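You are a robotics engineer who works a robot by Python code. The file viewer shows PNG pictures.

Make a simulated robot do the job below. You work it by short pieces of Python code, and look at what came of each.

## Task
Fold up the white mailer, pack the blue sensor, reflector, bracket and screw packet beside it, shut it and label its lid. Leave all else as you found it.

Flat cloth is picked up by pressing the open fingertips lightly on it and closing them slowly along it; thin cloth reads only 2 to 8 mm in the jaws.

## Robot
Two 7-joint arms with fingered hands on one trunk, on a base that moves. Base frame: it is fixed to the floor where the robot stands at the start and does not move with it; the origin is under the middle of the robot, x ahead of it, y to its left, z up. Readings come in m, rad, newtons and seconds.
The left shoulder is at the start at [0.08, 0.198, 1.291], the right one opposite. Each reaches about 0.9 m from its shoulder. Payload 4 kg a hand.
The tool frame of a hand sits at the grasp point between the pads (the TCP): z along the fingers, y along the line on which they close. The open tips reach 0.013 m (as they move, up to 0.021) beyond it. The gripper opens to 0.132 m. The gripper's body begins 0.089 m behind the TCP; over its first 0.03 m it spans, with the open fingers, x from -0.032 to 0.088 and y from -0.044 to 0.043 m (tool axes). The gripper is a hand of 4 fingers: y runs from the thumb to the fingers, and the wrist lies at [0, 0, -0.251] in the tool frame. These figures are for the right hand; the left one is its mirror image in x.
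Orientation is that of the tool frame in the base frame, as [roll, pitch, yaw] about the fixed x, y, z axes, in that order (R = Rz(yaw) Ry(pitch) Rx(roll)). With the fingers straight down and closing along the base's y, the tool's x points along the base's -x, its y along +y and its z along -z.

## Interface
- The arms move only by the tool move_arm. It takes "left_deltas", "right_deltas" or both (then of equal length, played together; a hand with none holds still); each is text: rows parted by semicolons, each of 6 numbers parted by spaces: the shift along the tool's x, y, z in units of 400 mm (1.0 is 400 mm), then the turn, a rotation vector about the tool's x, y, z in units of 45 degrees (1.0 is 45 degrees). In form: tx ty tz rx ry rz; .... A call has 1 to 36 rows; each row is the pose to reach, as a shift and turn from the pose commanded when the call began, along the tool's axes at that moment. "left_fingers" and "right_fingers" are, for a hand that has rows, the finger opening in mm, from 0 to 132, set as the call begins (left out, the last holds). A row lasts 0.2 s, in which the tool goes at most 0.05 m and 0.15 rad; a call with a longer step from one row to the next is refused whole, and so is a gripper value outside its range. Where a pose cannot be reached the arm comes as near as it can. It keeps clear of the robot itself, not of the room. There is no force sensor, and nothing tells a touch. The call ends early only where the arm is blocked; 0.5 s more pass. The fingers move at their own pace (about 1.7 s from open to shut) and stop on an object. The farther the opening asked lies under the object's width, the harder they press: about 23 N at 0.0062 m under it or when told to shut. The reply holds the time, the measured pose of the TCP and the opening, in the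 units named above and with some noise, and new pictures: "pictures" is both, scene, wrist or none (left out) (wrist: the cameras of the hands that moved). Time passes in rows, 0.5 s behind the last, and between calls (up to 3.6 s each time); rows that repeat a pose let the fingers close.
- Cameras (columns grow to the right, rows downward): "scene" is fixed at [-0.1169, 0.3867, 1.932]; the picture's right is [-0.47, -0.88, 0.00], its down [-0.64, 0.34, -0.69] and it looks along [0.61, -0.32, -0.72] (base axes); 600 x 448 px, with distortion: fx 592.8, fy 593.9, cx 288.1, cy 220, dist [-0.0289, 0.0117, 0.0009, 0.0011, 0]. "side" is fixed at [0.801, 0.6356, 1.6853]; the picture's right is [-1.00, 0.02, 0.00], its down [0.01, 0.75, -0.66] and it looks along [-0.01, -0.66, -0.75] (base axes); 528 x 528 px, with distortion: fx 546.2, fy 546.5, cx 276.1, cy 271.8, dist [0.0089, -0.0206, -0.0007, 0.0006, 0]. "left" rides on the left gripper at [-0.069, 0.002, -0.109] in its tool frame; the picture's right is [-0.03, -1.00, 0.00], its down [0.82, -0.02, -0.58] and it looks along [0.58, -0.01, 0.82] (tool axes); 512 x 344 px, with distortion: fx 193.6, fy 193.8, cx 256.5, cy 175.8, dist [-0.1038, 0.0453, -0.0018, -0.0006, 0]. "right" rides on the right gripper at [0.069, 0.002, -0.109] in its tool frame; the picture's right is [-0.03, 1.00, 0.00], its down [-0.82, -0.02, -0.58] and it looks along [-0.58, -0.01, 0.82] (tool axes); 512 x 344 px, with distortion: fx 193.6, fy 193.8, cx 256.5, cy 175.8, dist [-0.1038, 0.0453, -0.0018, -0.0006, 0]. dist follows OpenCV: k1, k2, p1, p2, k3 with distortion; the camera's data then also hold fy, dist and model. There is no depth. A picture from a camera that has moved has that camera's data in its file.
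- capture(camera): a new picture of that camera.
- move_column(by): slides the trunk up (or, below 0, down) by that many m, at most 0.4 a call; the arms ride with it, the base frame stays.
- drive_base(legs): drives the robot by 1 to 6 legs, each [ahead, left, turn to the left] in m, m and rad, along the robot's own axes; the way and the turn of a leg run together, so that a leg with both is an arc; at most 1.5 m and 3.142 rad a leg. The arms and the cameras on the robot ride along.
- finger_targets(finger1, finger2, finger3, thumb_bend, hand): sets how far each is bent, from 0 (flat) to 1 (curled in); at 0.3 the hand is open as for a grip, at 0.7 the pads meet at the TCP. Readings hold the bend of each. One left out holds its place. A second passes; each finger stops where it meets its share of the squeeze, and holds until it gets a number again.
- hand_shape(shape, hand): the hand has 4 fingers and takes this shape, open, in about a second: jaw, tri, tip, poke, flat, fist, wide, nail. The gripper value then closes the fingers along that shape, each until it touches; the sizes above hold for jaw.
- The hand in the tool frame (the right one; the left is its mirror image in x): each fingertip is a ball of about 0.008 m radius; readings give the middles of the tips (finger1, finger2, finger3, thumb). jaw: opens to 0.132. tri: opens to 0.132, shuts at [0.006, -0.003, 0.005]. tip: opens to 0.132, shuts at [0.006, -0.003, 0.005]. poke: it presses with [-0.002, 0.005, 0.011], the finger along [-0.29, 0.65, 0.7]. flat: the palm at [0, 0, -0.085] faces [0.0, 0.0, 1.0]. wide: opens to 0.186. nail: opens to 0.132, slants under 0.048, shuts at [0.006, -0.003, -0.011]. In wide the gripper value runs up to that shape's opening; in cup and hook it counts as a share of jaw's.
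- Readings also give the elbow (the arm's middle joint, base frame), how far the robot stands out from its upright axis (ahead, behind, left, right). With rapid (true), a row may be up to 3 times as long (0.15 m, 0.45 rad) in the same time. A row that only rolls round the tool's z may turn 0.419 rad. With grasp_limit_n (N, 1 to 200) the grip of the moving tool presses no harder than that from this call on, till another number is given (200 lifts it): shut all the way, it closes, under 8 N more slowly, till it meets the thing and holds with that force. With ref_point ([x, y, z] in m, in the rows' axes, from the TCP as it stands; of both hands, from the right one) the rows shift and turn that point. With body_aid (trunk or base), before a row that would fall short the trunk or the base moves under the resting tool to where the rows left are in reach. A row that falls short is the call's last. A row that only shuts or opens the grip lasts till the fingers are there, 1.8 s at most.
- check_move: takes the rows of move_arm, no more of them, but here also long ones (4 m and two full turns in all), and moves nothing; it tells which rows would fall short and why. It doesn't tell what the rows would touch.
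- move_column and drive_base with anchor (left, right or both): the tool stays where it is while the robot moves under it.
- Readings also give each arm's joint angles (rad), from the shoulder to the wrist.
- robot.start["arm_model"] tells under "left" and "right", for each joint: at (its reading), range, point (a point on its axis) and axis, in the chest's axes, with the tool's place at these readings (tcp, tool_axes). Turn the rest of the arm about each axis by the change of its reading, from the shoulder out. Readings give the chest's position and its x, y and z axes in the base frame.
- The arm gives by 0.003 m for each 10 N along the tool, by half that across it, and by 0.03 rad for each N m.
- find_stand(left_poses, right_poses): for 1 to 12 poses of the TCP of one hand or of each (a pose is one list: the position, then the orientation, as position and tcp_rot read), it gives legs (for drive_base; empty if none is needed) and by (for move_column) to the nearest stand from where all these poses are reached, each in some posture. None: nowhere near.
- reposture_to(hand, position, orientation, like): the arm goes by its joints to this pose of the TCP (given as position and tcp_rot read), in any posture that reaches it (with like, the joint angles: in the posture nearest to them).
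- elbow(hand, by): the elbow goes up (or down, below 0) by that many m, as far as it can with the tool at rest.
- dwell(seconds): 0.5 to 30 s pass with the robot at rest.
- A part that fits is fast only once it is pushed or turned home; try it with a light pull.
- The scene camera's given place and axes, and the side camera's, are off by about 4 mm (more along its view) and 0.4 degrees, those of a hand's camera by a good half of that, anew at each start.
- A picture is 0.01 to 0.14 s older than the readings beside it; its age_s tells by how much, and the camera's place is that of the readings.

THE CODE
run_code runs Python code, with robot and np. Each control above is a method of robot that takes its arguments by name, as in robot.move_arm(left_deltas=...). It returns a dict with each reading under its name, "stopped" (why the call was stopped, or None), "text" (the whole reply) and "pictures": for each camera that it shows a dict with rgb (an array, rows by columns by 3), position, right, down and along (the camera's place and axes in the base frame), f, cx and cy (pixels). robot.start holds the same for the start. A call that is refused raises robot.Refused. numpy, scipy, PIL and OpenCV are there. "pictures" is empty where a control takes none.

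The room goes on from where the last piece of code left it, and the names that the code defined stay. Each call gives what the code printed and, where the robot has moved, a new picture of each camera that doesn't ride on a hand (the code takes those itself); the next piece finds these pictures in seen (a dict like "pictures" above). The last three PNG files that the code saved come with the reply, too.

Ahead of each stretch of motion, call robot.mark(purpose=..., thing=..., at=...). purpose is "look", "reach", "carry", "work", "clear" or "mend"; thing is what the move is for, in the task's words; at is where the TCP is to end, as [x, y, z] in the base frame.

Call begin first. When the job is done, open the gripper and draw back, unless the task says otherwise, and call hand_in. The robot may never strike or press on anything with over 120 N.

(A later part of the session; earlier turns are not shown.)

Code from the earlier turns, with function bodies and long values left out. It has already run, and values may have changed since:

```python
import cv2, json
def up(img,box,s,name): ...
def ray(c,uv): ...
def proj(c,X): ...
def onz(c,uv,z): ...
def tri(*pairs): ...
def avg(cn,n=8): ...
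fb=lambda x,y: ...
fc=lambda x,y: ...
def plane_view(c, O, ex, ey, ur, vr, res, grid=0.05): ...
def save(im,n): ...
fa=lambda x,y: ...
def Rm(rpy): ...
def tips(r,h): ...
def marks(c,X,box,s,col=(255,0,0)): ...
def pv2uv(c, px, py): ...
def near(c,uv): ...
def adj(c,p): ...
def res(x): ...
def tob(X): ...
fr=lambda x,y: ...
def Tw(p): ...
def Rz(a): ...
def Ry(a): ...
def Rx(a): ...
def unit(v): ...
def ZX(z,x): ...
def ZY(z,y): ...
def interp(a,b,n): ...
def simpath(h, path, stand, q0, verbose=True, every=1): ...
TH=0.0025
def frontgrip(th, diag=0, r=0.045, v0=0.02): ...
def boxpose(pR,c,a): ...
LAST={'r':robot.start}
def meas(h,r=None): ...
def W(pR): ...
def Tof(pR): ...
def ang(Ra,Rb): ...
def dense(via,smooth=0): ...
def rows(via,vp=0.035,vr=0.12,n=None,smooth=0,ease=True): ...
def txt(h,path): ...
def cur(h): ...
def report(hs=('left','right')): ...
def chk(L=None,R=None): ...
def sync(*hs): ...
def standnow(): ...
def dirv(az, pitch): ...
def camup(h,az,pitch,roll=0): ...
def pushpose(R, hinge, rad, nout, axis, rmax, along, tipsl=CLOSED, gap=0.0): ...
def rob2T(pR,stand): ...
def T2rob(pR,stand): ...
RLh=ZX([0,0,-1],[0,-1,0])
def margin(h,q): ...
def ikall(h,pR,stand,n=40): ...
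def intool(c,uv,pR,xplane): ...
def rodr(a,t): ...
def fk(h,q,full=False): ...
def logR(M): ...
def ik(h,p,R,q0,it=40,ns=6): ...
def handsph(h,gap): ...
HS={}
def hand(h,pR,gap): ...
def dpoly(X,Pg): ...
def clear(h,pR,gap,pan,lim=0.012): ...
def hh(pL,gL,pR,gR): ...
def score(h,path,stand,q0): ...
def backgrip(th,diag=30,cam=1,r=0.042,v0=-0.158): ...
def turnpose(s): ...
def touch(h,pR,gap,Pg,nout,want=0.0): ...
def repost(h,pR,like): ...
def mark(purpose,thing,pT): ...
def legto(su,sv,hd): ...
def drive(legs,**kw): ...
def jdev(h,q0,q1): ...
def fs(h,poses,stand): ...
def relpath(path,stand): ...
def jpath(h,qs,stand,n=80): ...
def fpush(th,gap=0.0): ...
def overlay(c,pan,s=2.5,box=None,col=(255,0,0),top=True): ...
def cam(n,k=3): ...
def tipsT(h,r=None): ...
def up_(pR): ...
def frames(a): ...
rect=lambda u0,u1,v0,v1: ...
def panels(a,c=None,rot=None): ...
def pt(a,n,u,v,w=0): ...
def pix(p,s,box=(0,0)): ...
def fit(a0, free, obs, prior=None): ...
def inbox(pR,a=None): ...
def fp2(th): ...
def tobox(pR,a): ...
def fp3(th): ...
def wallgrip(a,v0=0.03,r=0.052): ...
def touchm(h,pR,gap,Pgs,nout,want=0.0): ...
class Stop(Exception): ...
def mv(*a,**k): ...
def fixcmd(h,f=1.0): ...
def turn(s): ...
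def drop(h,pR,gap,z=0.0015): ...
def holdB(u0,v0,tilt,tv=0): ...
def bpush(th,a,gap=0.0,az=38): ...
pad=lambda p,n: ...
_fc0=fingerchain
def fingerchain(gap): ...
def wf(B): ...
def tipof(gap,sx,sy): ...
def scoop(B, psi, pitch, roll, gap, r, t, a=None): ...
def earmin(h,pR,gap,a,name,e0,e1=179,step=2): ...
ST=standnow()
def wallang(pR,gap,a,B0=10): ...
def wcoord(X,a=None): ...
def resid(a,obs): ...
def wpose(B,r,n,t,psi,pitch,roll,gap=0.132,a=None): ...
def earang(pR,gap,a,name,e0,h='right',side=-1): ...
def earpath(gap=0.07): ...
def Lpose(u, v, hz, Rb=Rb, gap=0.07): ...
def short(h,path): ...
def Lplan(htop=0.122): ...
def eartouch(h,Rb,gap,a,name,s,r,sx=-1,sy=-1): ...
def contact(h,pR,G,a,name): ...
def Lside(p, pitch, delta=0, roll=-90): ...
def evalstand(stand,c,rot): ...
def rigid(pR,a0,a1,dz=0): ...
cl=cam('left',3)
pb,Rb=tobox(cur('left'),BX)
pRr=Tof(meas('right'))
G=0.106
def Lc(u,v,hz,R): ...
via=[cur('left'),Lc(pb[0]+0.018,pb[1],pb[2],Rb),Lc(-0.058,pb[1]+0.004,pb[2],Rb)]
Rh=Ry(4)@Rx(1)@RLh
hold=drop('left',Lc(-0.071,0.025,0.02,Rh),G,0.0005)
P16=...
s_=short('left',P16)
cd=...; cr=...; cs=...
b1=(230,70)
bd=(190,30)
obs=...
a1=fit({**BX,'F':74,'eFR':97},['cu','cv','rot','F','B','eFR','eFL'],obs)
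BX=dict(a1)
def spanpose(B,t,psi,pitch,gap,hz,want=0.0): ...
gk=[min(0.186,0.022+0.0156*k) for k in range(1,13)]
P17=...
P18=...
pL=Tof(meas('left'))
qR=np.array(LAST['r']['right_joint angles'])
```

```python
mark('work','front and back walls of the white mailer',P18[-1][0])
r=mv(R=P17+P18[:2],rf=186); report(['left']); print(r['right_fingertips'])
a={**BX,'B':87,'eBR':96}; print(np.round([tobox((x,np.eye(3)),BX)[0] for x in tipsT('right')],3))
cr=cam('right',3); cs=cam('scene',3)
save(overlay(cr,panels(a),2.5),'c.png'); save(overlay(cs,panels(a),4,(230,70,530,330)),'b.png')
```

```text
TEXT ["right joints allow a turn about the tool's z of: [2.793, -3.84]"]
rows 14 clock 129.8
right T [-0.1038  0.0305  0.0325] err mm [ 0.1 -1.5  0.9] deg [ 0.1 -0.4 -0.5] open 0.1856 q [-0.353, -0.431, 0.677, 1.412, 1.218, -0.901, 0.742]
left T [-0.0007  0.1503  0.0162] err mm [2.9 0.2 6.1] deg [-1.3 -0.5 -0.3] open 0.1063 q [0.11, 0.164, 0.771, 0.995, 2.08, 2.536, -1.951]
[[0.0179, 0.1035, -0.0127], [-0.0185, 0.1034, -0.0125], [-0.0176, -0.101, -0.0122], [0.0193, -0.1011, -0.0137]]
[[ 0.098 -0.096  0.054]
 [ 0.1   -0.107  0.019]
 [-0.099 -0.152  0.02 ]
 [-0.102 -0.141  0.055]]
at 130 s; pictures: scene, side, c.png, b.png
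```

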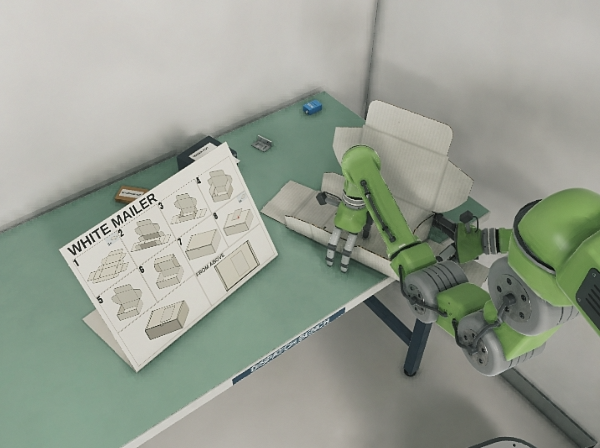

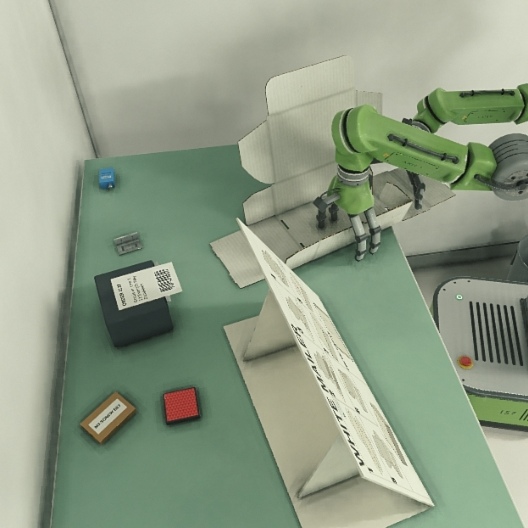

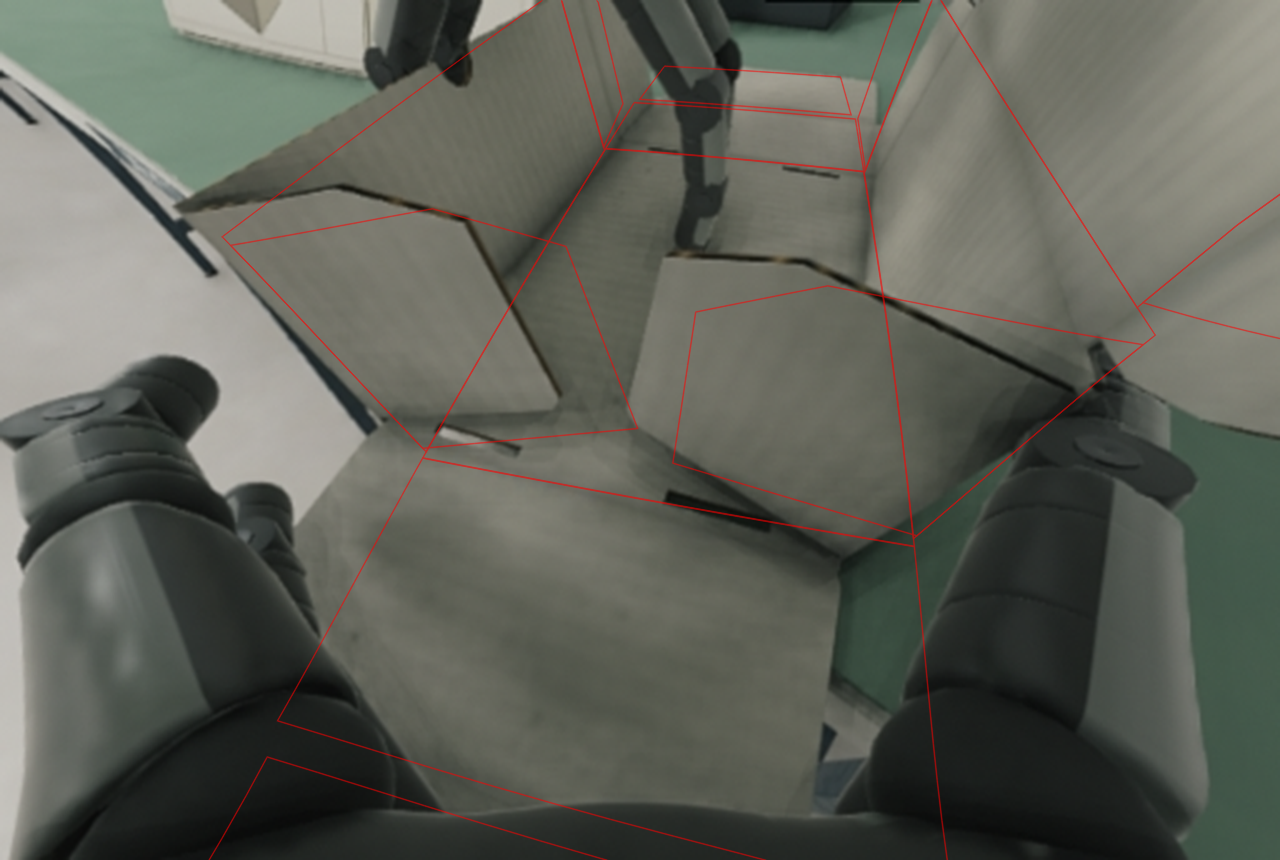

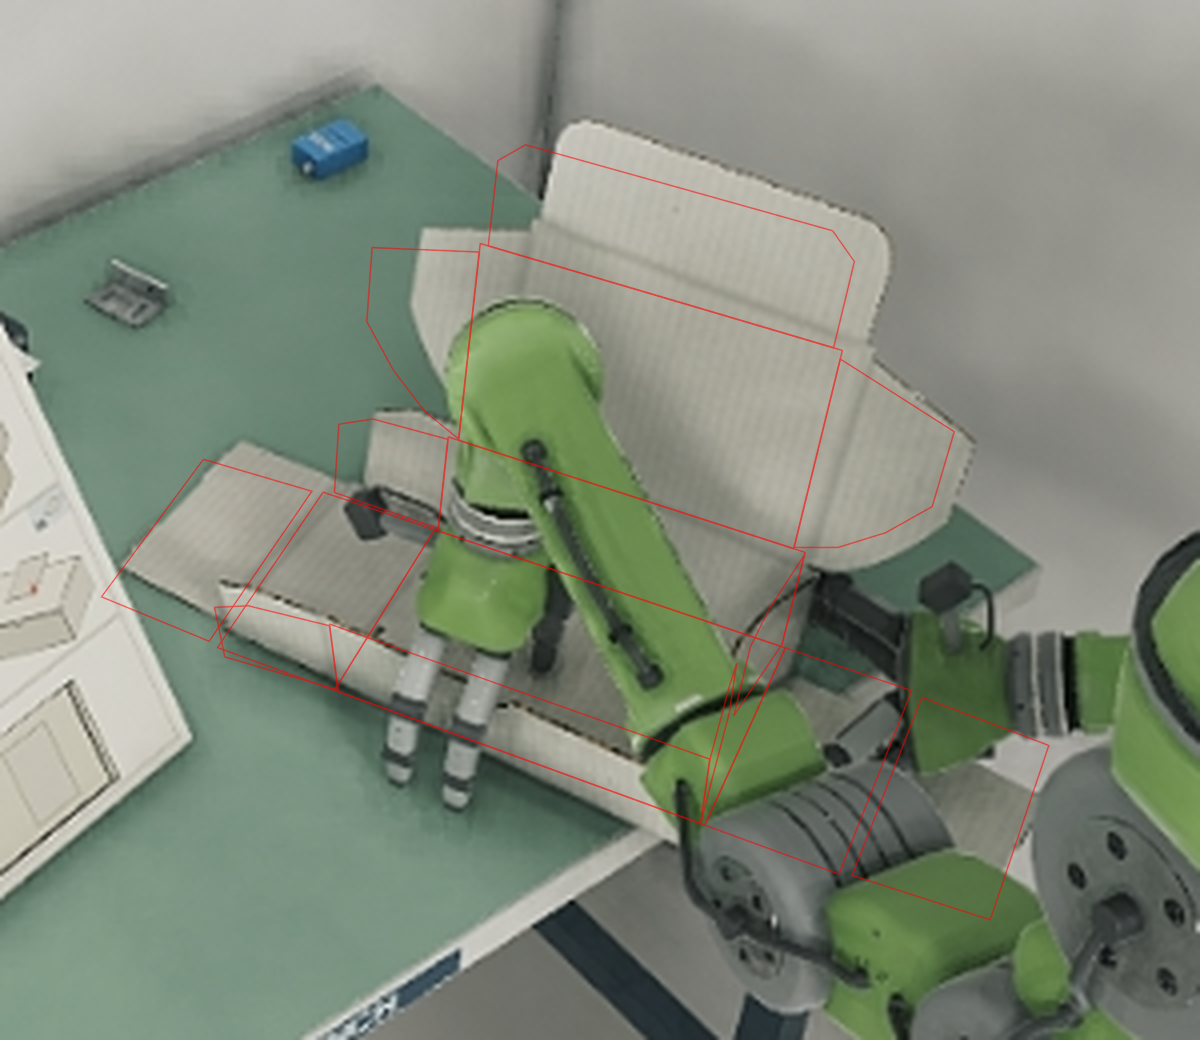

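```python
cr=cam('right',5); cd=cam('side',3)
obs=[(cs,pix((533,222),4,b1),'lid',(0.304,0.108)),(cs,pix((873,347),4,b1),'lid',(0.304,-0.108)),(cs,pix((243,441),4,b1),'iL',(0.071,0.282)),(cs,pix((220,582),4,b1),'eFL',(-0.138,0.189)),(cs,pix((975,440),4,b1),'dR',(0.274,-0.178)),
(cr,pix((383,422),2.5),'base',(-0.0775,-0.1175)),(cr,pix((478,439),2.5),'base',(-0.0405,-0.112)),(cr,pix((718,511),2.5),'base',(0.0405,-0.112)),(cr,pix((842,563),2.5),'base',(0.0775,-0.1175)),(cr,pix((811,172),2.5),'base',(0.0405,0.112)),
(cr,pix((467,219),2.5),'eFR',(-0.138,-0.189)),(cr,pix((340,186),2.5),'eFR',(-0.151,-0.166)),(cr,pix((560,396),2.5),'eFR',(-0.0805,-0.189)),(cr,pix((176,207),2.5),'F',(-0.156,-0.115)),
(cr,pix((667,255),2.5),'eBR',(0.138,-0.189)),(cr,pix((807,262),2.5),'eBR',(0.151,-0.166)),(cr,pix((630,410),2.5),'eBR',(0.0805,-0.189)),(cr,pix((1075,390),2.5),'eBR',(0.154,-0.115)),(cr,pix((1095,342),2.5),'lid',(0.156,-0.108))]
a1=fit({**BX,'B':81,'eBR':105,'rot':-72},['cu','cv','rot','F','B','eFR','eBR','lid','dR'],obs); print(resid(a1,obs)); BX=dict(a1)
pRr=Tof(meas('right')); print([wcoord(x).tolist() for x in tipsT('right')]); print(clear('right',pRr,0.186,panels(BX),0.02)); print(np.round([tobox((x,np.eye(3)),BX)[0] for x in tipsT('left')],3))
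save(overlay(cr,panels(BX),2.5),'c.png'); up(cr['rgb'],(380,90,512,230),7,'a.png')
```

```text
{'cu': (-0.0037, 0.0005), 'cv': (0.0793, 0.0006), 'rot': (-72.2005, 0.2283), 'F': (74.0679, 0.6076), 'B': (78.7347, 0.7167), 'eFR': (97.9633, 1.0435), 'eBR': (103.6091, 1.2589), 'lid': (-0.7149, 1.601), 'dR': (0.0836, 4.402)} rms 0.74 max 2.25
[('lid', (0.304, 0.108), np.float64(1.7)), ('lid', (0.304, -0.108), np.float64(1.9)), ('iL', (0.071, 0.282), np.float64(3.8)), ('eFL', (-0.138, 0.189), np.float64(6.4)), ('dR', (0.274, -0.178), np.float64(2.3)), ('base', (-0.0775, -0.1175), np.float64(1.2)), ('base', (-0.0405, -0.112), np.float64(1.1)), ('base', (0.0405, -0.112), np.float64(0.3)), ('base', (0.0775, -0.1175), np.float64(0.9)), ('base', (0.0405, 0.112), np.float64(1.8)), ('eFR', (-0.138, -0.189), np.float64(1.2)), ('eFR', (-0.151, -0.166), np.float64(1.9)), ('eFR', (-0.0805, -0.189), np.float64(3.2)), ('F', (-0.156, -0.115), np.float64(1.1)), ('eBR', (0.138, -0.189), np.float64(1.1)), ('eBR', (0.151, -0.166), np.float64(3.2)), ('eBR', (0.0805, -0.189), np.float64(0.9)), ('eBR', (0.154, -0.115), np.float64(1.7)), ('lid', (0.156, -0.108), np.float64(1.9))]
[[0.0602, -0.0266, -0.0342], [0.0271, -0.0372, -0.0234], [-0.0103, 0.1515, 0.0459], [0.0237, 0.1621, 0.0361]]
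['B/fing 7', 'lid/fing 11', 'eBR/fing 7', 'dR/fing 8', 'oR/tip 10', 'table/tip 14']
[[-0.128  0.036  0.014]
 [-0.127  0.001  0.013]
 [-0.003  0.013  0.008]
 [-0.008  0.048  0.008]]
at 130 s; pictures: c.png, a.png
```

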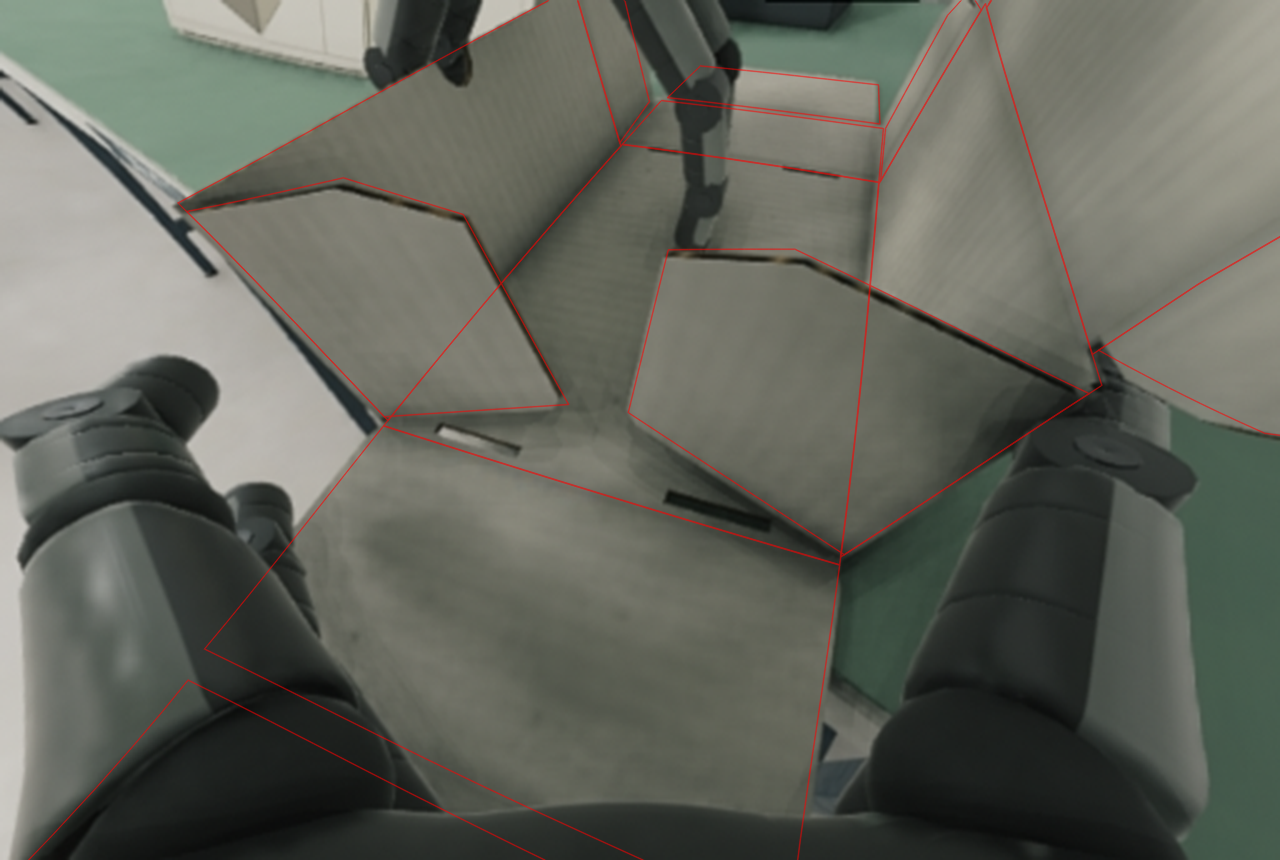

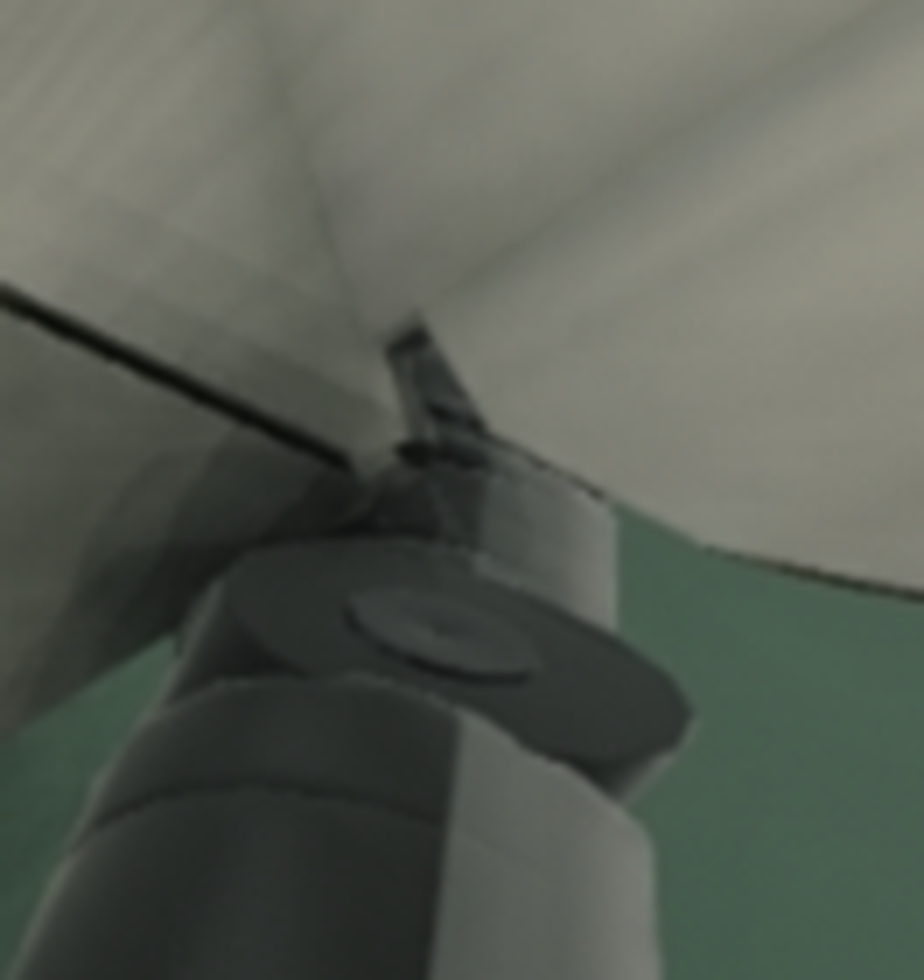

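```python
pm,Rm_=meas('right')
def bp(q,x=0.029,s=2.5):
    o,d=ray(cr,pix(q,s)); o=Rm_.T@(o-pm); d=Rm_.T@d; return np.round((o+d*(x-o[0])/d[0])[1:],4)
for n,q in [('132 PIP B',(1048,433)),('132 DIP B',(980,342)),('132 DIP A',(280,360)),('wide0 PIP B',(1160,462)),('wide0 DIP B',(1150,378)),('wide0 DIP A',(110,397)),('now PIP B',(1106,452)),('now DIP A',(72,408))]: print(n,bp(q))
for n,q in [('B inner prox',(960,560)),('B inner pip',(1015,450)),('A tip inner',(217,390)),('A inner mid',(205,470)),('A inner pip',(235,525)),('A inner prox',(320,640))]: print(n,bp(q,0.020))
print(tobox((pt(BX,'B',0.0775+0.066,-0.115),np.eye(3)),BX)[0], Rm_.T@(Tw(pt(BX,'B',0.0775+0.066,-0.115,-0.00125))-pm), Rm_.T@(Tw(pt(BX,'B',0.0775+0.078,-0.115,-0.00125))-pm))
print(LAST['r']['right_bend'])
```

```text
132 PIP B [ 0.0583 -0.0513]
132 DIP B [ 0.0666 -0.0206]
132 DIP A [-0.0691 -0.0214]
wide0 PIP B [ 0.0677 -0.0583]
wide0 DIP B [ 0.0863 -0.0362]
wide0 DIP A [-0.0907 -0.0349]
now PIP B [ 0.0628 -0.0559]
now DIP A [-0.0931 -0.0385]
B inner prox [ 0.041  -0.0655]
B inner pip [ 0.0627 -0.0433]
A tip inner [-0.0914 -0.0161]
A inner mid [-0.0719 -0.0443]
A inner pip [-0.0572 -0.0572]
A inner prox [-0.0344 -0.0752]
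[ 0.0904 -0.115   0.0647] [ 0.0203  0.0696 -0.039 ] [ 0.0312  0.0718 -0.0435]
[0.0, 0.02, 0.03, 0.0]
at 130 s; pictures: none, as the robot has not moved
```

```python
def fingerchain(gap):
    if gap<=0.132: return _fc0(gap)
    f=min((gap-0.132)/0.054,1.0); L=[0.0536,0.0386,0.023]; A0=np.array([36.7,21.3,0.]); A1_=np.array([45.5,40.,33.])
    def ch_(f):
        c=[np.array([0.028,-0.097])]
        for l,a in zip(L,np.radians(A0+(A1_-A0)*f)): c.append(c[-1]+l*np.array([np.sin(a),np.cos(a)]))
        return c
    fs=np.linspace(0,1,21); ys=[ch_(x)[3][0] for x in fs]; return ch_(np.interp(f,(np.array(ys)-ys[0])/(ys[-1]-ys[0]),fs))
HS.clear(); print(np.round(fingerchain(0.186),4).tolist(),np.round(fingerchain(0.16),4).tolist())
print(clear('right',pRr,0.186,panels(BX),0.02))
pL=Tof(meas('left'))
for g in (0.09,0.07,0.06,0.05,0.04,0.03):
    X,r_,k=hand('left',pL,g); sel=((X-pL[0])@pL[1][:,1]>0)&(k<=2)
    for F in np.arange(70,95,0.5):
        if (dpoly(X[sel],panels({**BX,'F':F})['F'])-r_[sel]-TH/2).min()>-0.0003: break
    print(g,'bend %.2f'%(0.7-0.4*g/0.132),F)
tab=[(79,-0.028,17,19),(79,-0.021,12,19),(80,-0.014,8,19),(82,-0.010,5.5,18),(84,-0.010,2.5,18),(85,-0.011,0,18),(87,-0.014,-0.5,18)]
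Q=[spanpose(B,t,ps,pit,0.186,0.053) for B,t,ps,pit in tab]
for (B,t,ps,pit),pR in zip(tab,Q): print(np.round(tobox(pR,BX)[0],4),np.round(tobox((pR[0]+pR[1]@tipof(0.186,1,-1),np.eye(3)),BX)[0],4),clear('right',pR,0.186,panels({**BX,'B':B,'F':85}),0.012))
print(np.round(tobox(cur('right'),BX)[0],4))
```

```text
[[0.028, -0.097], [0.0662, -0.0594], [0.091, -0.0299], [0.1036, -0.0106]] [[0.028, -0.097], [0.0632, -0.0566], [0.0829, -0.0234], [0.0894, -0.0013]]
['B/fing 1', 'lid/fing 7', 'eBR/fing 1', 'dR/fing 7', 'oR/tip 9', 'table/tip 14']
0.09 bend 0.43 75.0
0.07 bend 0.49 78.0
0.06 bend 0.52 79.0
0.05 bend 0.55 80.5
0.04 bend 0.58 81.5
0.03 bend 0.61 83.0
[ 0.0113 -0.1133  0.0308] [-0.0866 -0.1476  0.0512] ['B/fing 0', 'lid/fing 10', 'eBR/fing 0', 'dR/fing 10', 'oR/tip 9', 'table/tip 12']
[ 0.0089 -0.1115  0.0308] [-0.0916 -0.1371  0.0512] ['B/fing 0', 'lid/fing 12', 'eBR/fing 0', 'dR/fing 12', 'oR/dist 11', 'table/tip 12']
[ 0.0018 -0.1113  0.0309] [-0.1002 -0.1298  0.0514] ['B/dist 0', 'eBR/dist 0', 'table/tip 12']
[-0.0022 -0.1105  0.0313] [-0.1049 -0.1249  0.0517] ['B/dist 0', 'eBR/dist 0', 'table/tip 12']
[-0.0035 -0.105   0.0316] [-0.1068 -0.114   0.052 ] ['F/dist 10', 'B/dist 0', 'eFR/dist 10', 'eBR/dist 0']
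[-0.0027 -0.0995  0.0318] [-0.1063 -0.104   0.0522] ['F/fing 3', 'B/dist 0', 'eFR/fing 3', 'eBR/dist 0']
[ 0.0004 -0.0956  0.0321] [-0.1032 -0.0992  0.0525] ['F/fing -2', 'B/fing 0', 'eFR/fing -2', 'eBR/fing 0']
[ 0.0145 -0.1099  0.0316]
at 130 s; pictures: none, as the robot has not moved
```

```python
tab=[(79,-0.028,17,18),(79,-0.021,12,16.5),(80,-0.015,8,15),(81,-0.0115,5.5,14),(83,-0.0105,2.5,13),(85,-0.0105,0,13),(87,-0.0105,0,13)]
Q=[spanpose(B,t,ps,pit,0.186,0.055) for B,t,ps,pit in tab]
P19=rows([cur('right')]+Q,vp=0.008,vr=0.05,smooth=1); print(len(P19),short('right',P19)); print([clear('right',p,0.186,{'F':panels({**BX,'F':83})['F']},0.009) for p in P19])
r=robot.finger_targets(finger1=0.59,finger2=0.59,hand='left'); LAST['r']=r
pl=cur('left')
r=mv(R=P19,L=[(pl[0]-[0,0,0.004],pl[1])]*len(P19)); print(r['left_fingertips'])
a={**BX,'B':87,'F':84}; print(np.round([tobox((x,np.eye(3)),BX)[0] for x in tipsT('right')],3))
cr=cam('right',3); cs=cam('scene',3)
save(overlay(cr,panels(a),2.5),'c.png'); save(overlay(cs,panels(a),4,(230,70,530,330)),'b.png')
```

```text
10 every row is in reach
[[], [], [], [], [], [], [], ['F/dist 6'], ['F/dist 5'], ['F/fing 4']]
TEXT ["left joints allow a turn about the tool's z of: [1.222, -5.236]", "right joints allow a turn about the tool's z of: [1.396, -6.283]"]
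rows 10 clock 133.6
left T [-0.0003  0.1512  0.0161] err mm [ 3.3  1.2 10. ] deg [-2.  -0.6 -0.3] open 0.0725 q [0.113, 0.175, 0.73, 1.033, 2.091, 2.538, -1.955]
right T [-0.0987  0.053   0.0359] err mm [ 0.3 -1.7  1.3] deg [0.4 0.1 0.2] open 0.1856 q [-0.679, -0.604, 0.873, 1.262, -0.009, -0.213, 1.696]
[[-0.0184, 0.0267, 0.0045], [0.0174, 0.0268, 0.006], [0.0186, -0.0631, 0.0034], [-0.0179, -0.061, 0.0053]]
[[ 0.11  -0.118  0.058]
 [ 0.099 -0.115  0.02 ]
 [-0.105 -0.115  0.022]
 [-0.105 -0.108  0.059]]
at 134 s; pictures: scene, side, c.png, b.png
```

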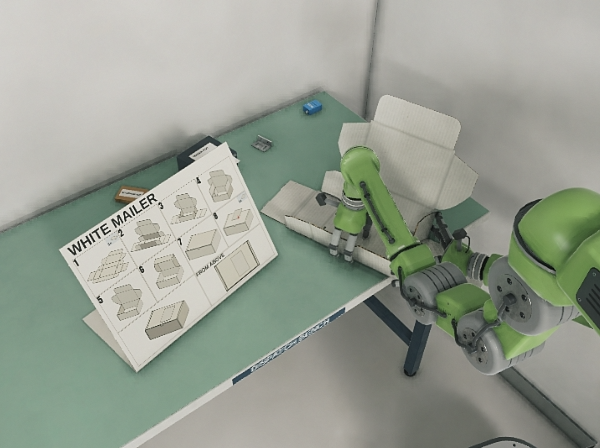

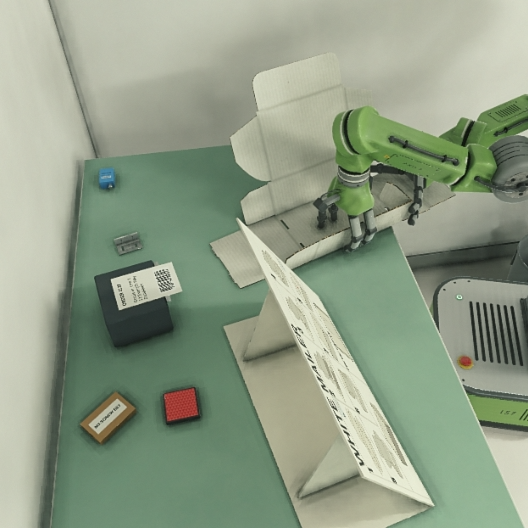

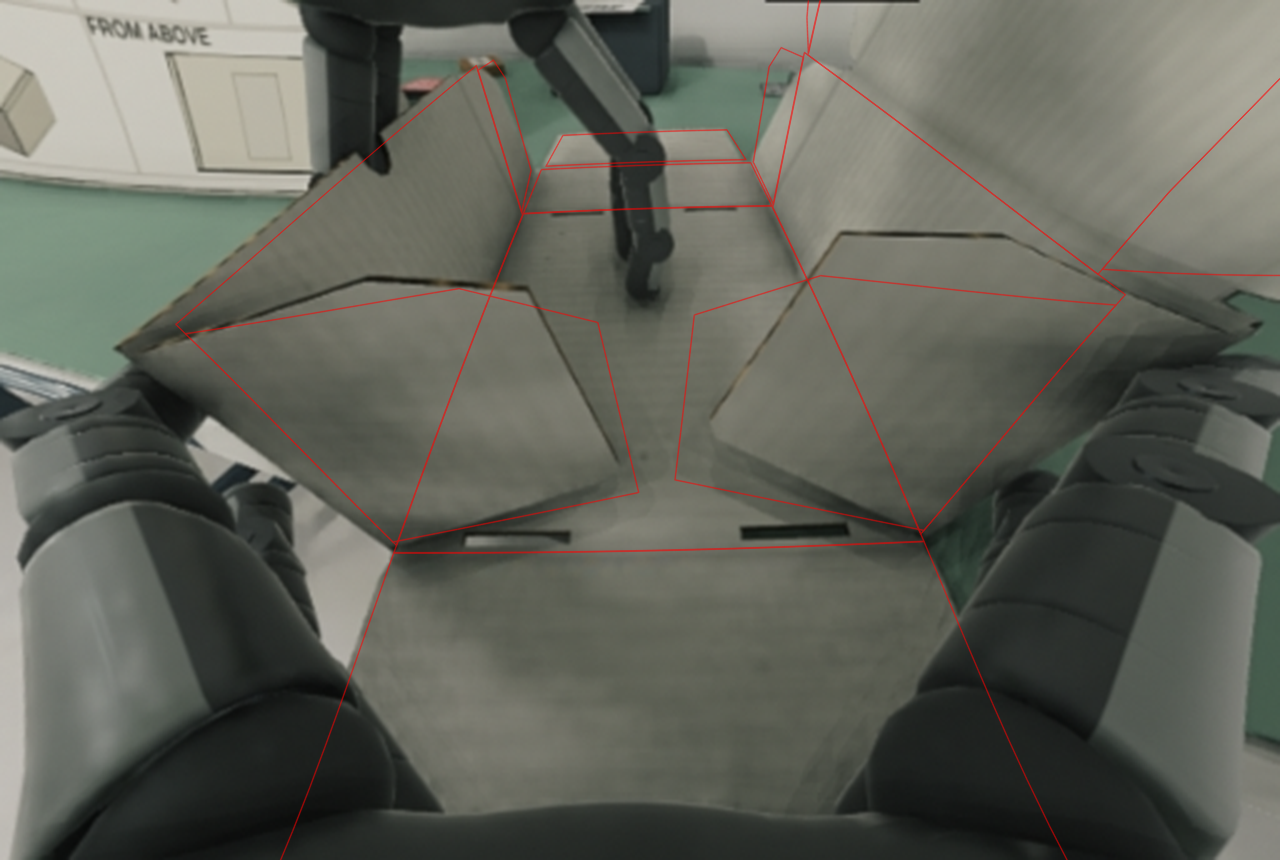

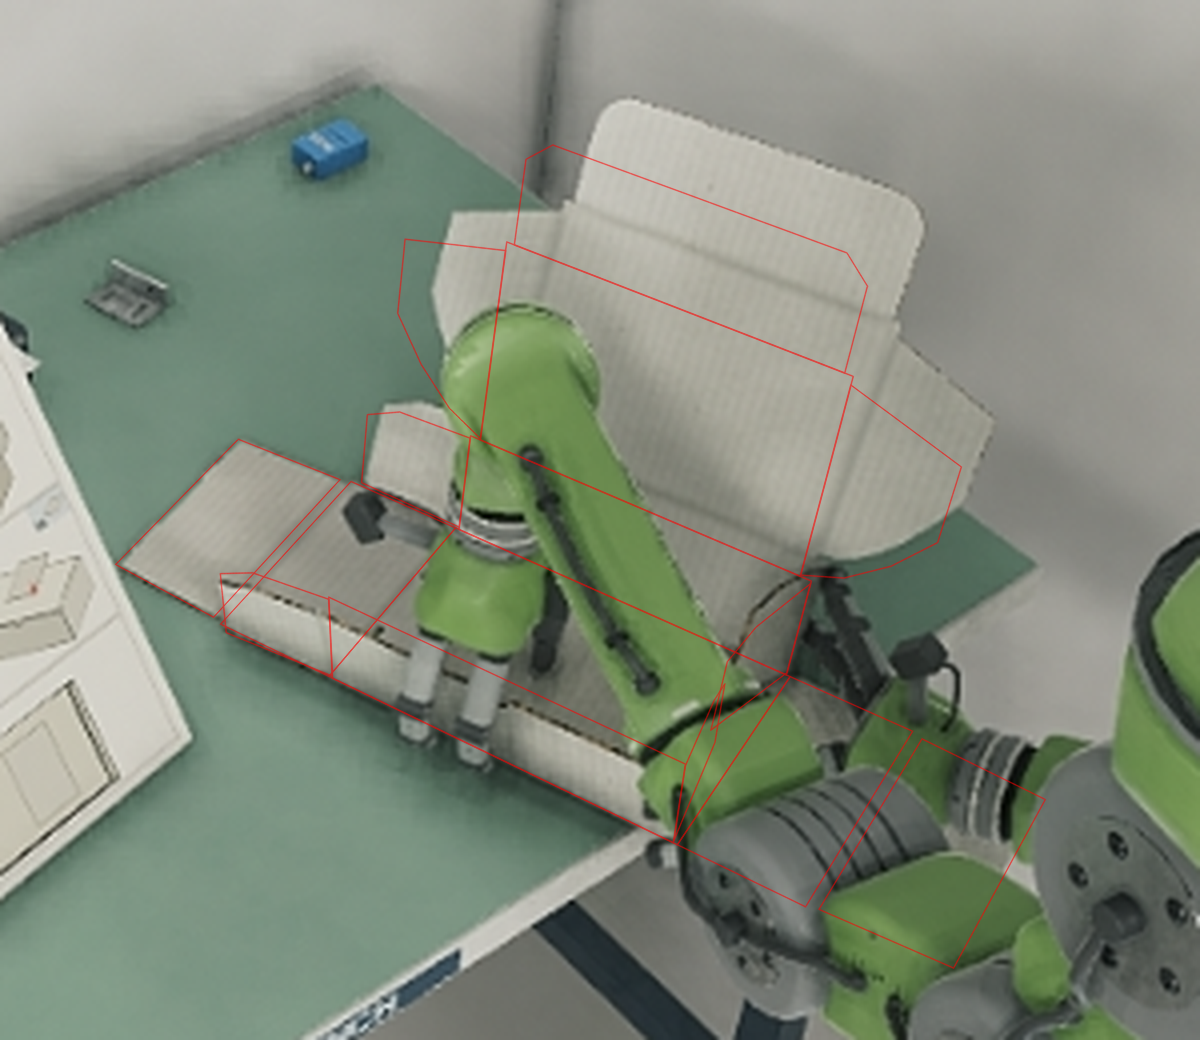

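```python
print(LAST['r']['right_fingertips'],LAST['r']['right_bend'])
c0=cur('right'); bv_=Rz(BX['rot'])@[0,1,0]; bu_=Rz(BX['rot'])@[1,0,0]
P20=[(c0[0]+(0.005*bv_+0.001*bu_)*min(1,(k+1)/5),c0[1]) for k in range(12)]
r=mv(R=P20,rf=150); report(['left']); print(r['right_fingertips'],r['right_bend'])
a={**BX,'B':90,'F':90}; print(np.round([tobox((x,np.eye(3)),BX)[0] for x in tipsT('right')],3))
cr=cam('right',3); cs=cam('scene',3)
save(overlay(cr,panels(a),2.5),'c.png'); save(overlay(cs,panels(a),4,(230,70,530,330)),'b.png')
```

```text
[[0.018, 0.1135, -0.0244], [-0.0185, 0.1034, -0.0125], [-0.0176, -0.101, -0.0122], [0.0193, -0.1011, -0.0137]] [0.0, 0.02, 0.03, 0.0]
TEXT ["right joints allow a turn about the tool's z of: [1.396, -6.283]"]
rows 12 clock 136.5
right T [-0.0942  0.0502  0.0337] err mm [-0.2 -5.  -0.9] deg [ 0.2 -0.1 -0.3] open 0.1711 q [-0.675, -0.59, 0.866, 1.253, -0.038, -0.215, 1.723]
left T [0.0002 0.1515 0.0162] err mm [ 3.8  1.5 10.1] deg [-1.7 -0.8  0.1] open 0.0725 q [0.113, 0.178, 0.726, 1.033, 2.089, 2.534, -1.946]
[[0.0181, 0.1008, -0.0126], [-0.0176, 0.0912, -0.0055], [-0.0187, -0.0871, -0.0025], [0.0193, -0.09, -0.0068]] [0.03, 0.14, 0.18, 0.03]
[[ 0.101 -0.104  0.054]
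 [ 0.091 -0.105  0.018]
 [-0.087 -0.101  0.016]
 [-0.09  -0.097  0.054]]
at 137 s; pictures: scene, side, c.png, b.png
```

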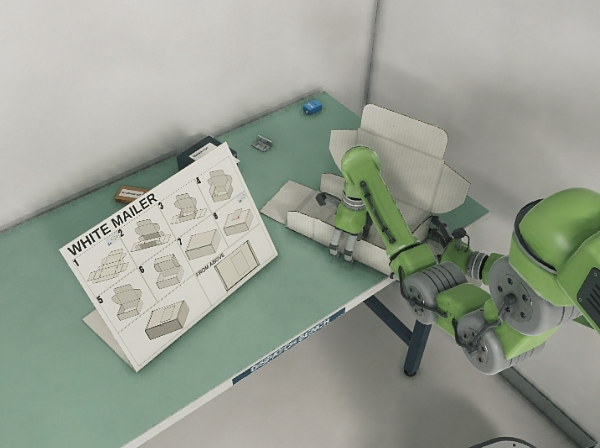

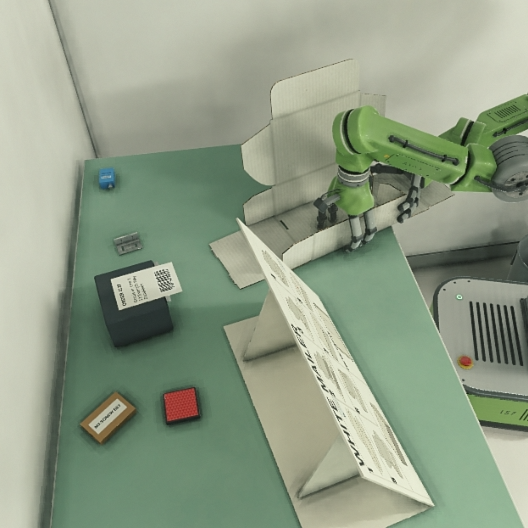

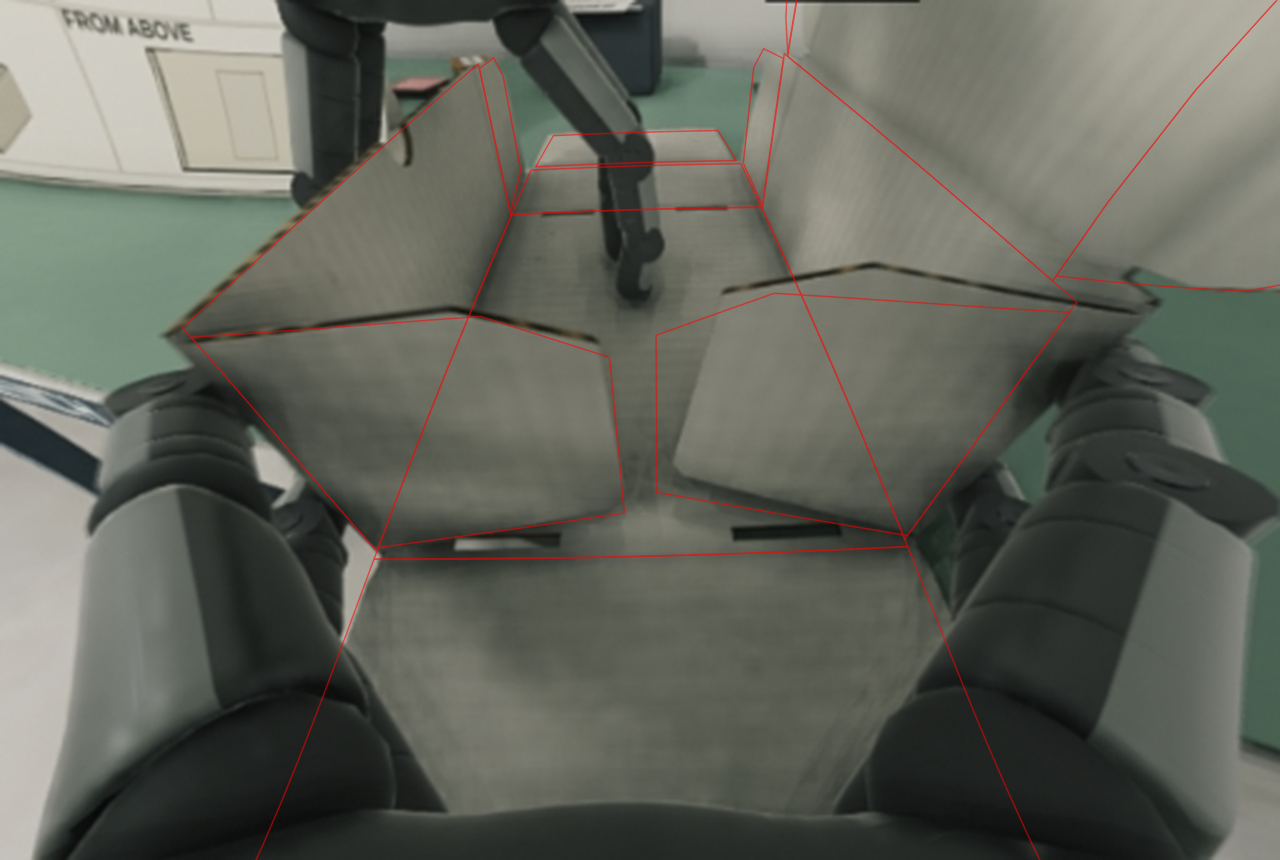

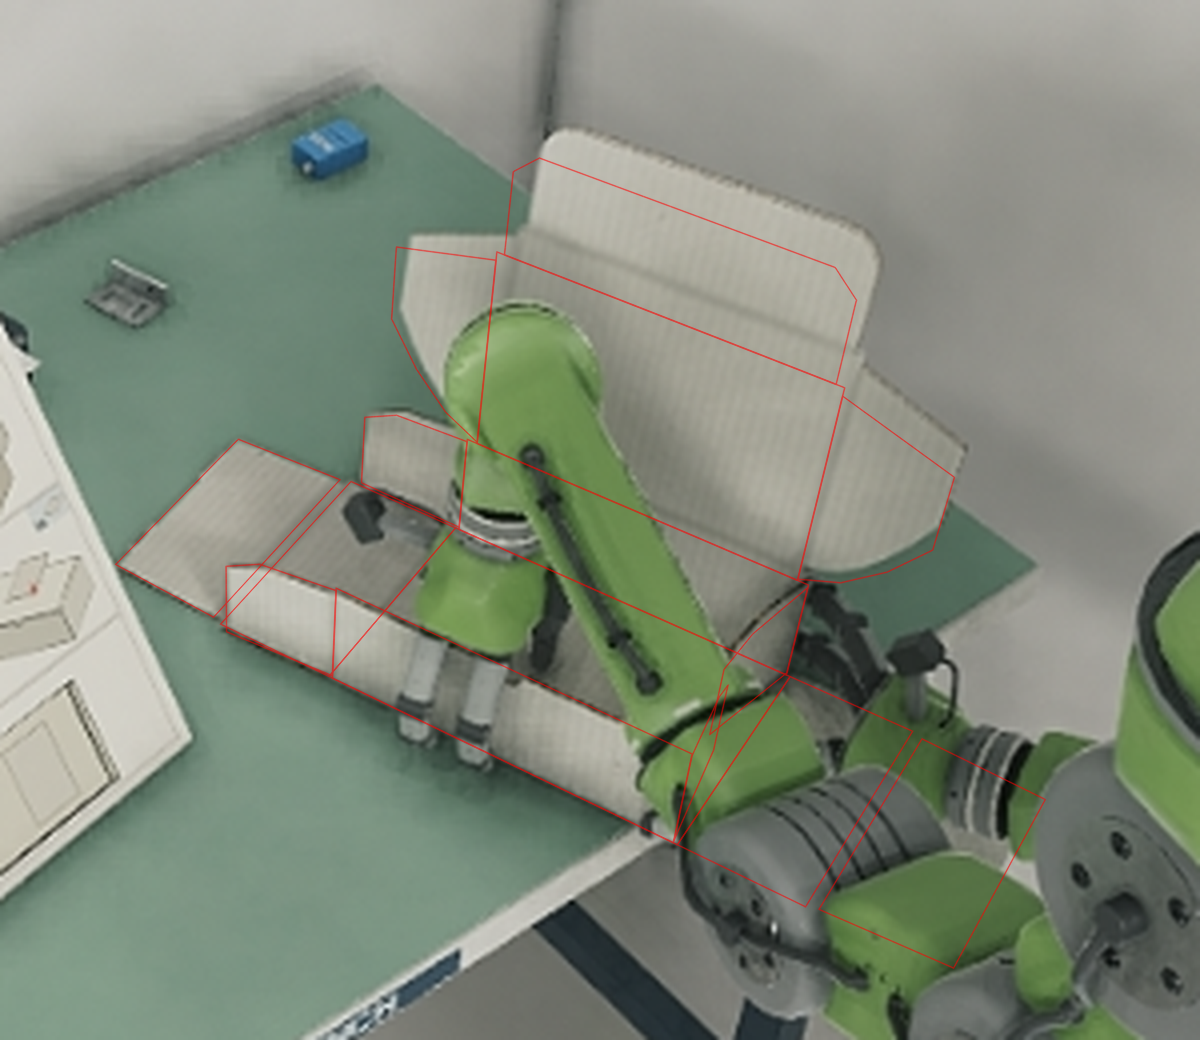

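```python
import inspect
S1=cam('scene',6); D1=cam('side',6); R1=cam('right',3); L1=cam('left',3)
a=dict(BX,F=88,B=82)
save(overlay(S1,panels(a),3,(100,120,420,400)),'a.png')
save(overlay(D1,panels(a),3,(120,130,440,450)),'b.png')
save(np.vstack([cv2.resize(R1['rgb'],None,fx=1.8,fy=1.8),cv2.resize(L1['rgb'],None,fx=1.8,fy=1.8)]),'c.png')
```

```text
at 137 s; pictures: a.png, b.png, c.png
```

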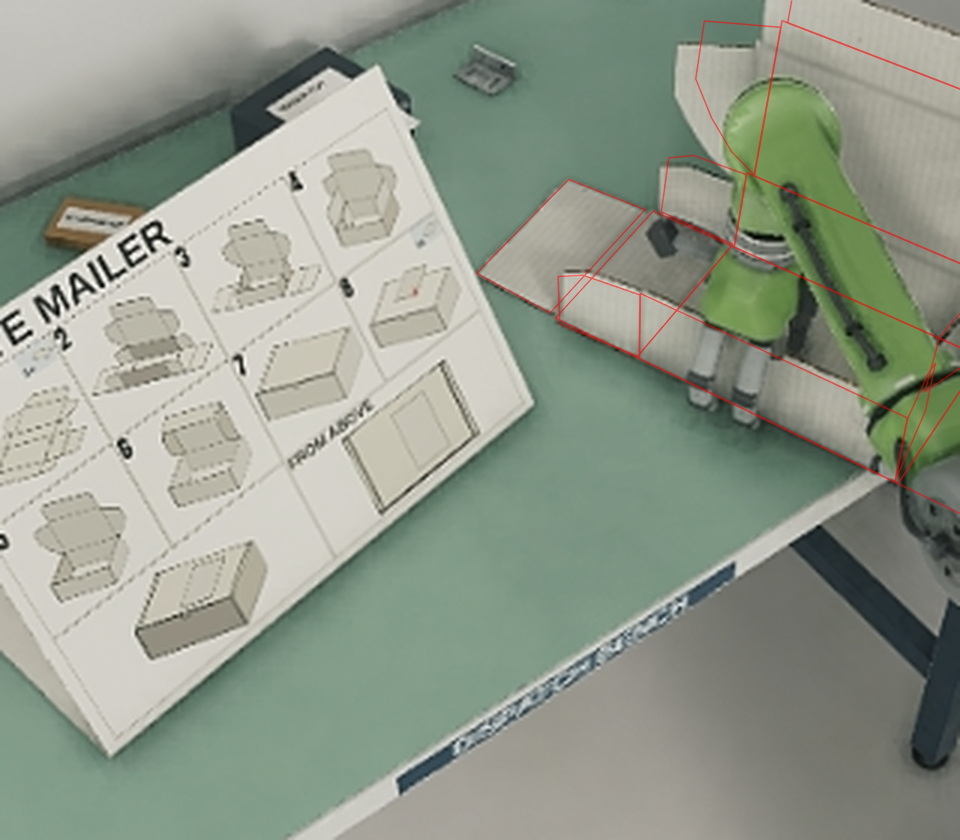

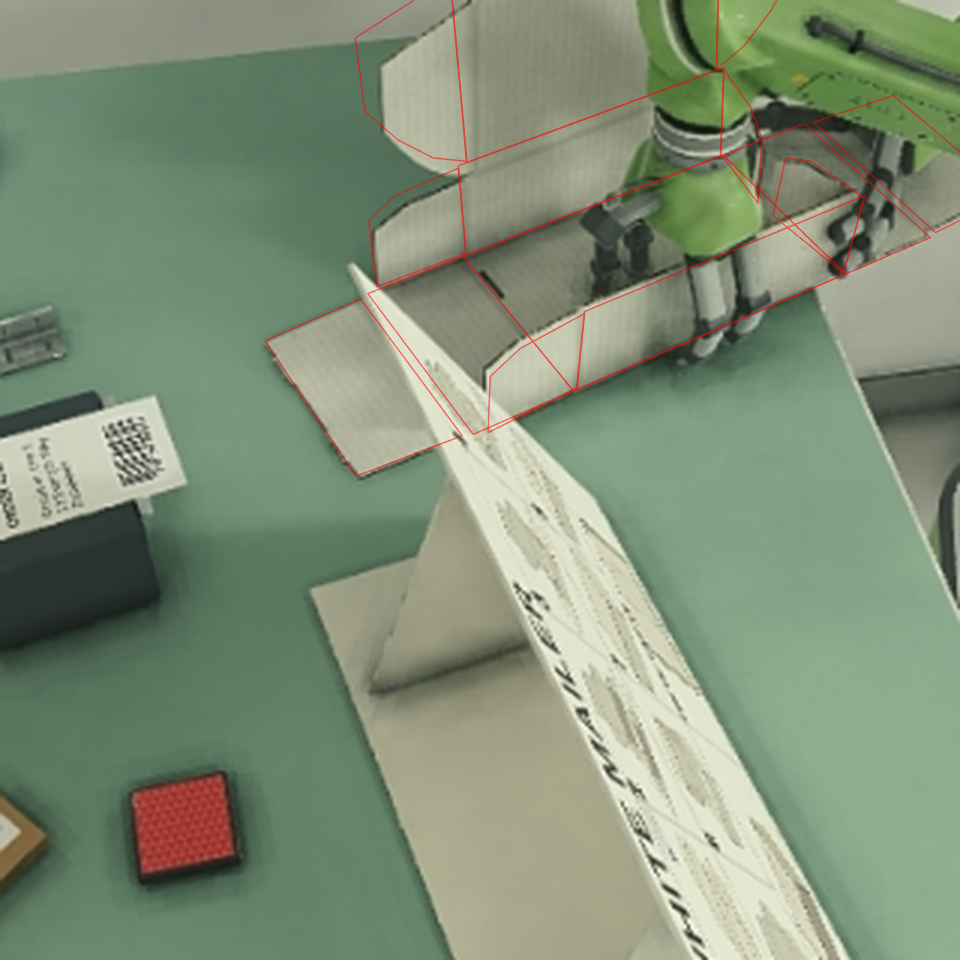

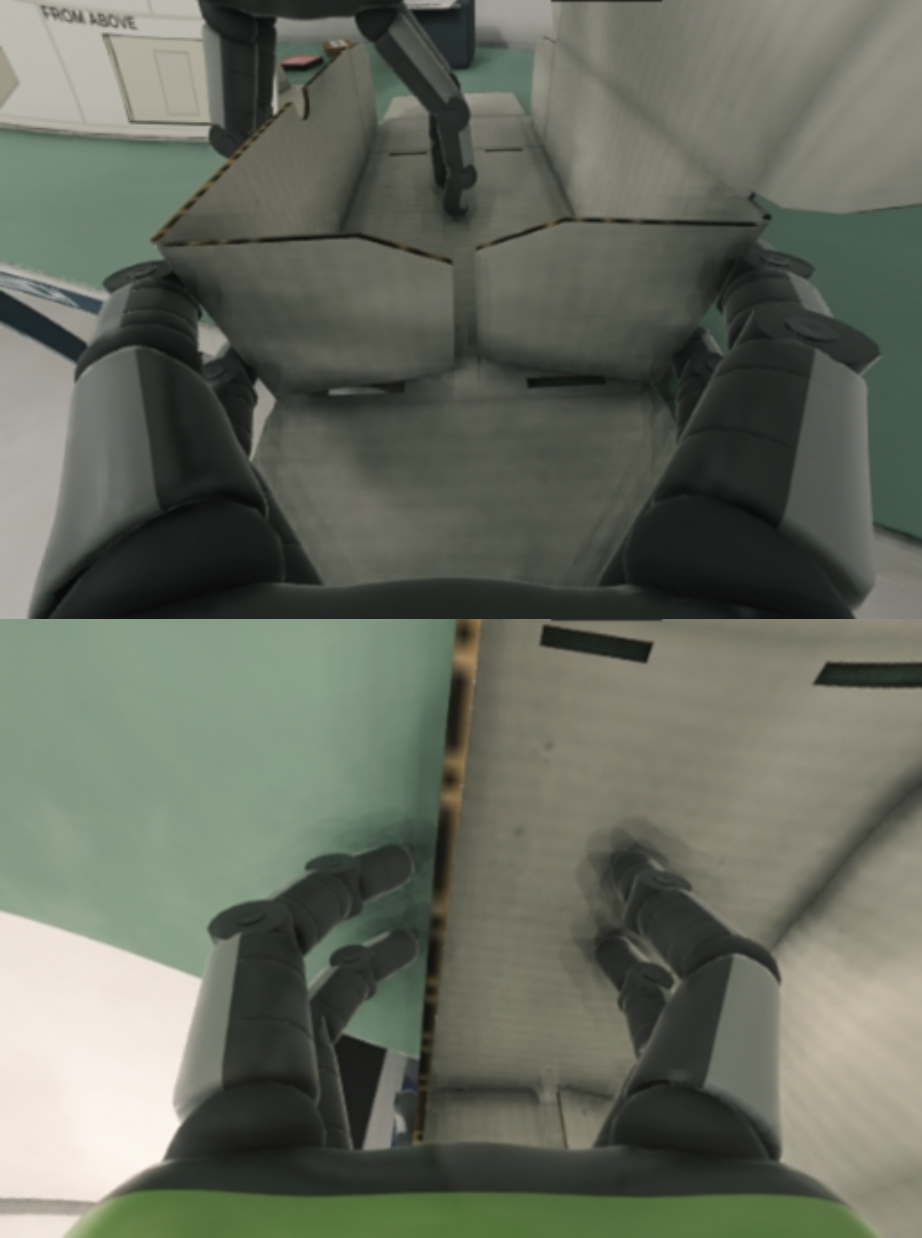

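```python
save(overlay(S1,{},1.7),'a.png'); save(overlay(D1,{},1.8),'b.png')
save(overlay(R1,panels(a),2),'c.png')
print(LAST['r']['text'][:2500])
```

```text
clock: 136.5
left_position: [0.6407, -0.172, 0.8687]
left_tcp_rot: [3.105, 0.018, -2.544]
left_opening: 0.0725
left_shape: fingers
left_bend: [0.59, 0.59, 0.37, 0.41]
left_fingertips: [[-0.0184, 0.0267, 0.0045], [0.0174, 0.0268, 0.006], [0.0186, -0.0631, 0.0034], [-0.0179, -0.061, 0.0053]]
left_joint angles: [0.113, 0.178, 0.726, 1.033, 2.089, 2.534, -1.946]
left_elbow: [0.3465, -0.1638, 1.0436]
right_position: [0.5667, -0.289, 0.8862]
right_tcp_rot: [-3.129, -1.346, 0.479]
right_opening: 0.1711
right_shape: wide
right_bend: [0.03, 0.14, 0.18, 0.03]
right_fingertips: [[0.0181, 0.1008, -0.0126], [-0.0176, 0.0912, -0.0055], [-0.0187, -0.0871, -0.0025], [0.0193, -0.09, -0.0068]]
right_joint angles: [-0.675, -0.59, 0.866, 1.253, -0.038, -0.215, 1.723]
right_elbow: [0.0846, -0.552, 0.9912]
right joints allow a turn about the tool's z of: [1.396, -6.283]
trunk travel left (down, up): [-0.696, 0.144]
robot x, y, heading: [0.0485, -0.3404, -0.169]
stands out: [0.631, 0.275, 0.331, 0.339]
chest position: [0.0498, -0.3387, 1.2832]
chest axes: [[0.9862, -0.1654, 0.0007], [0.1654, 0.9862, 0.0006], [-0.0008, -0.0004, 1.0]]
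at 137 s; pictures: a.png, b.png, c.png
```

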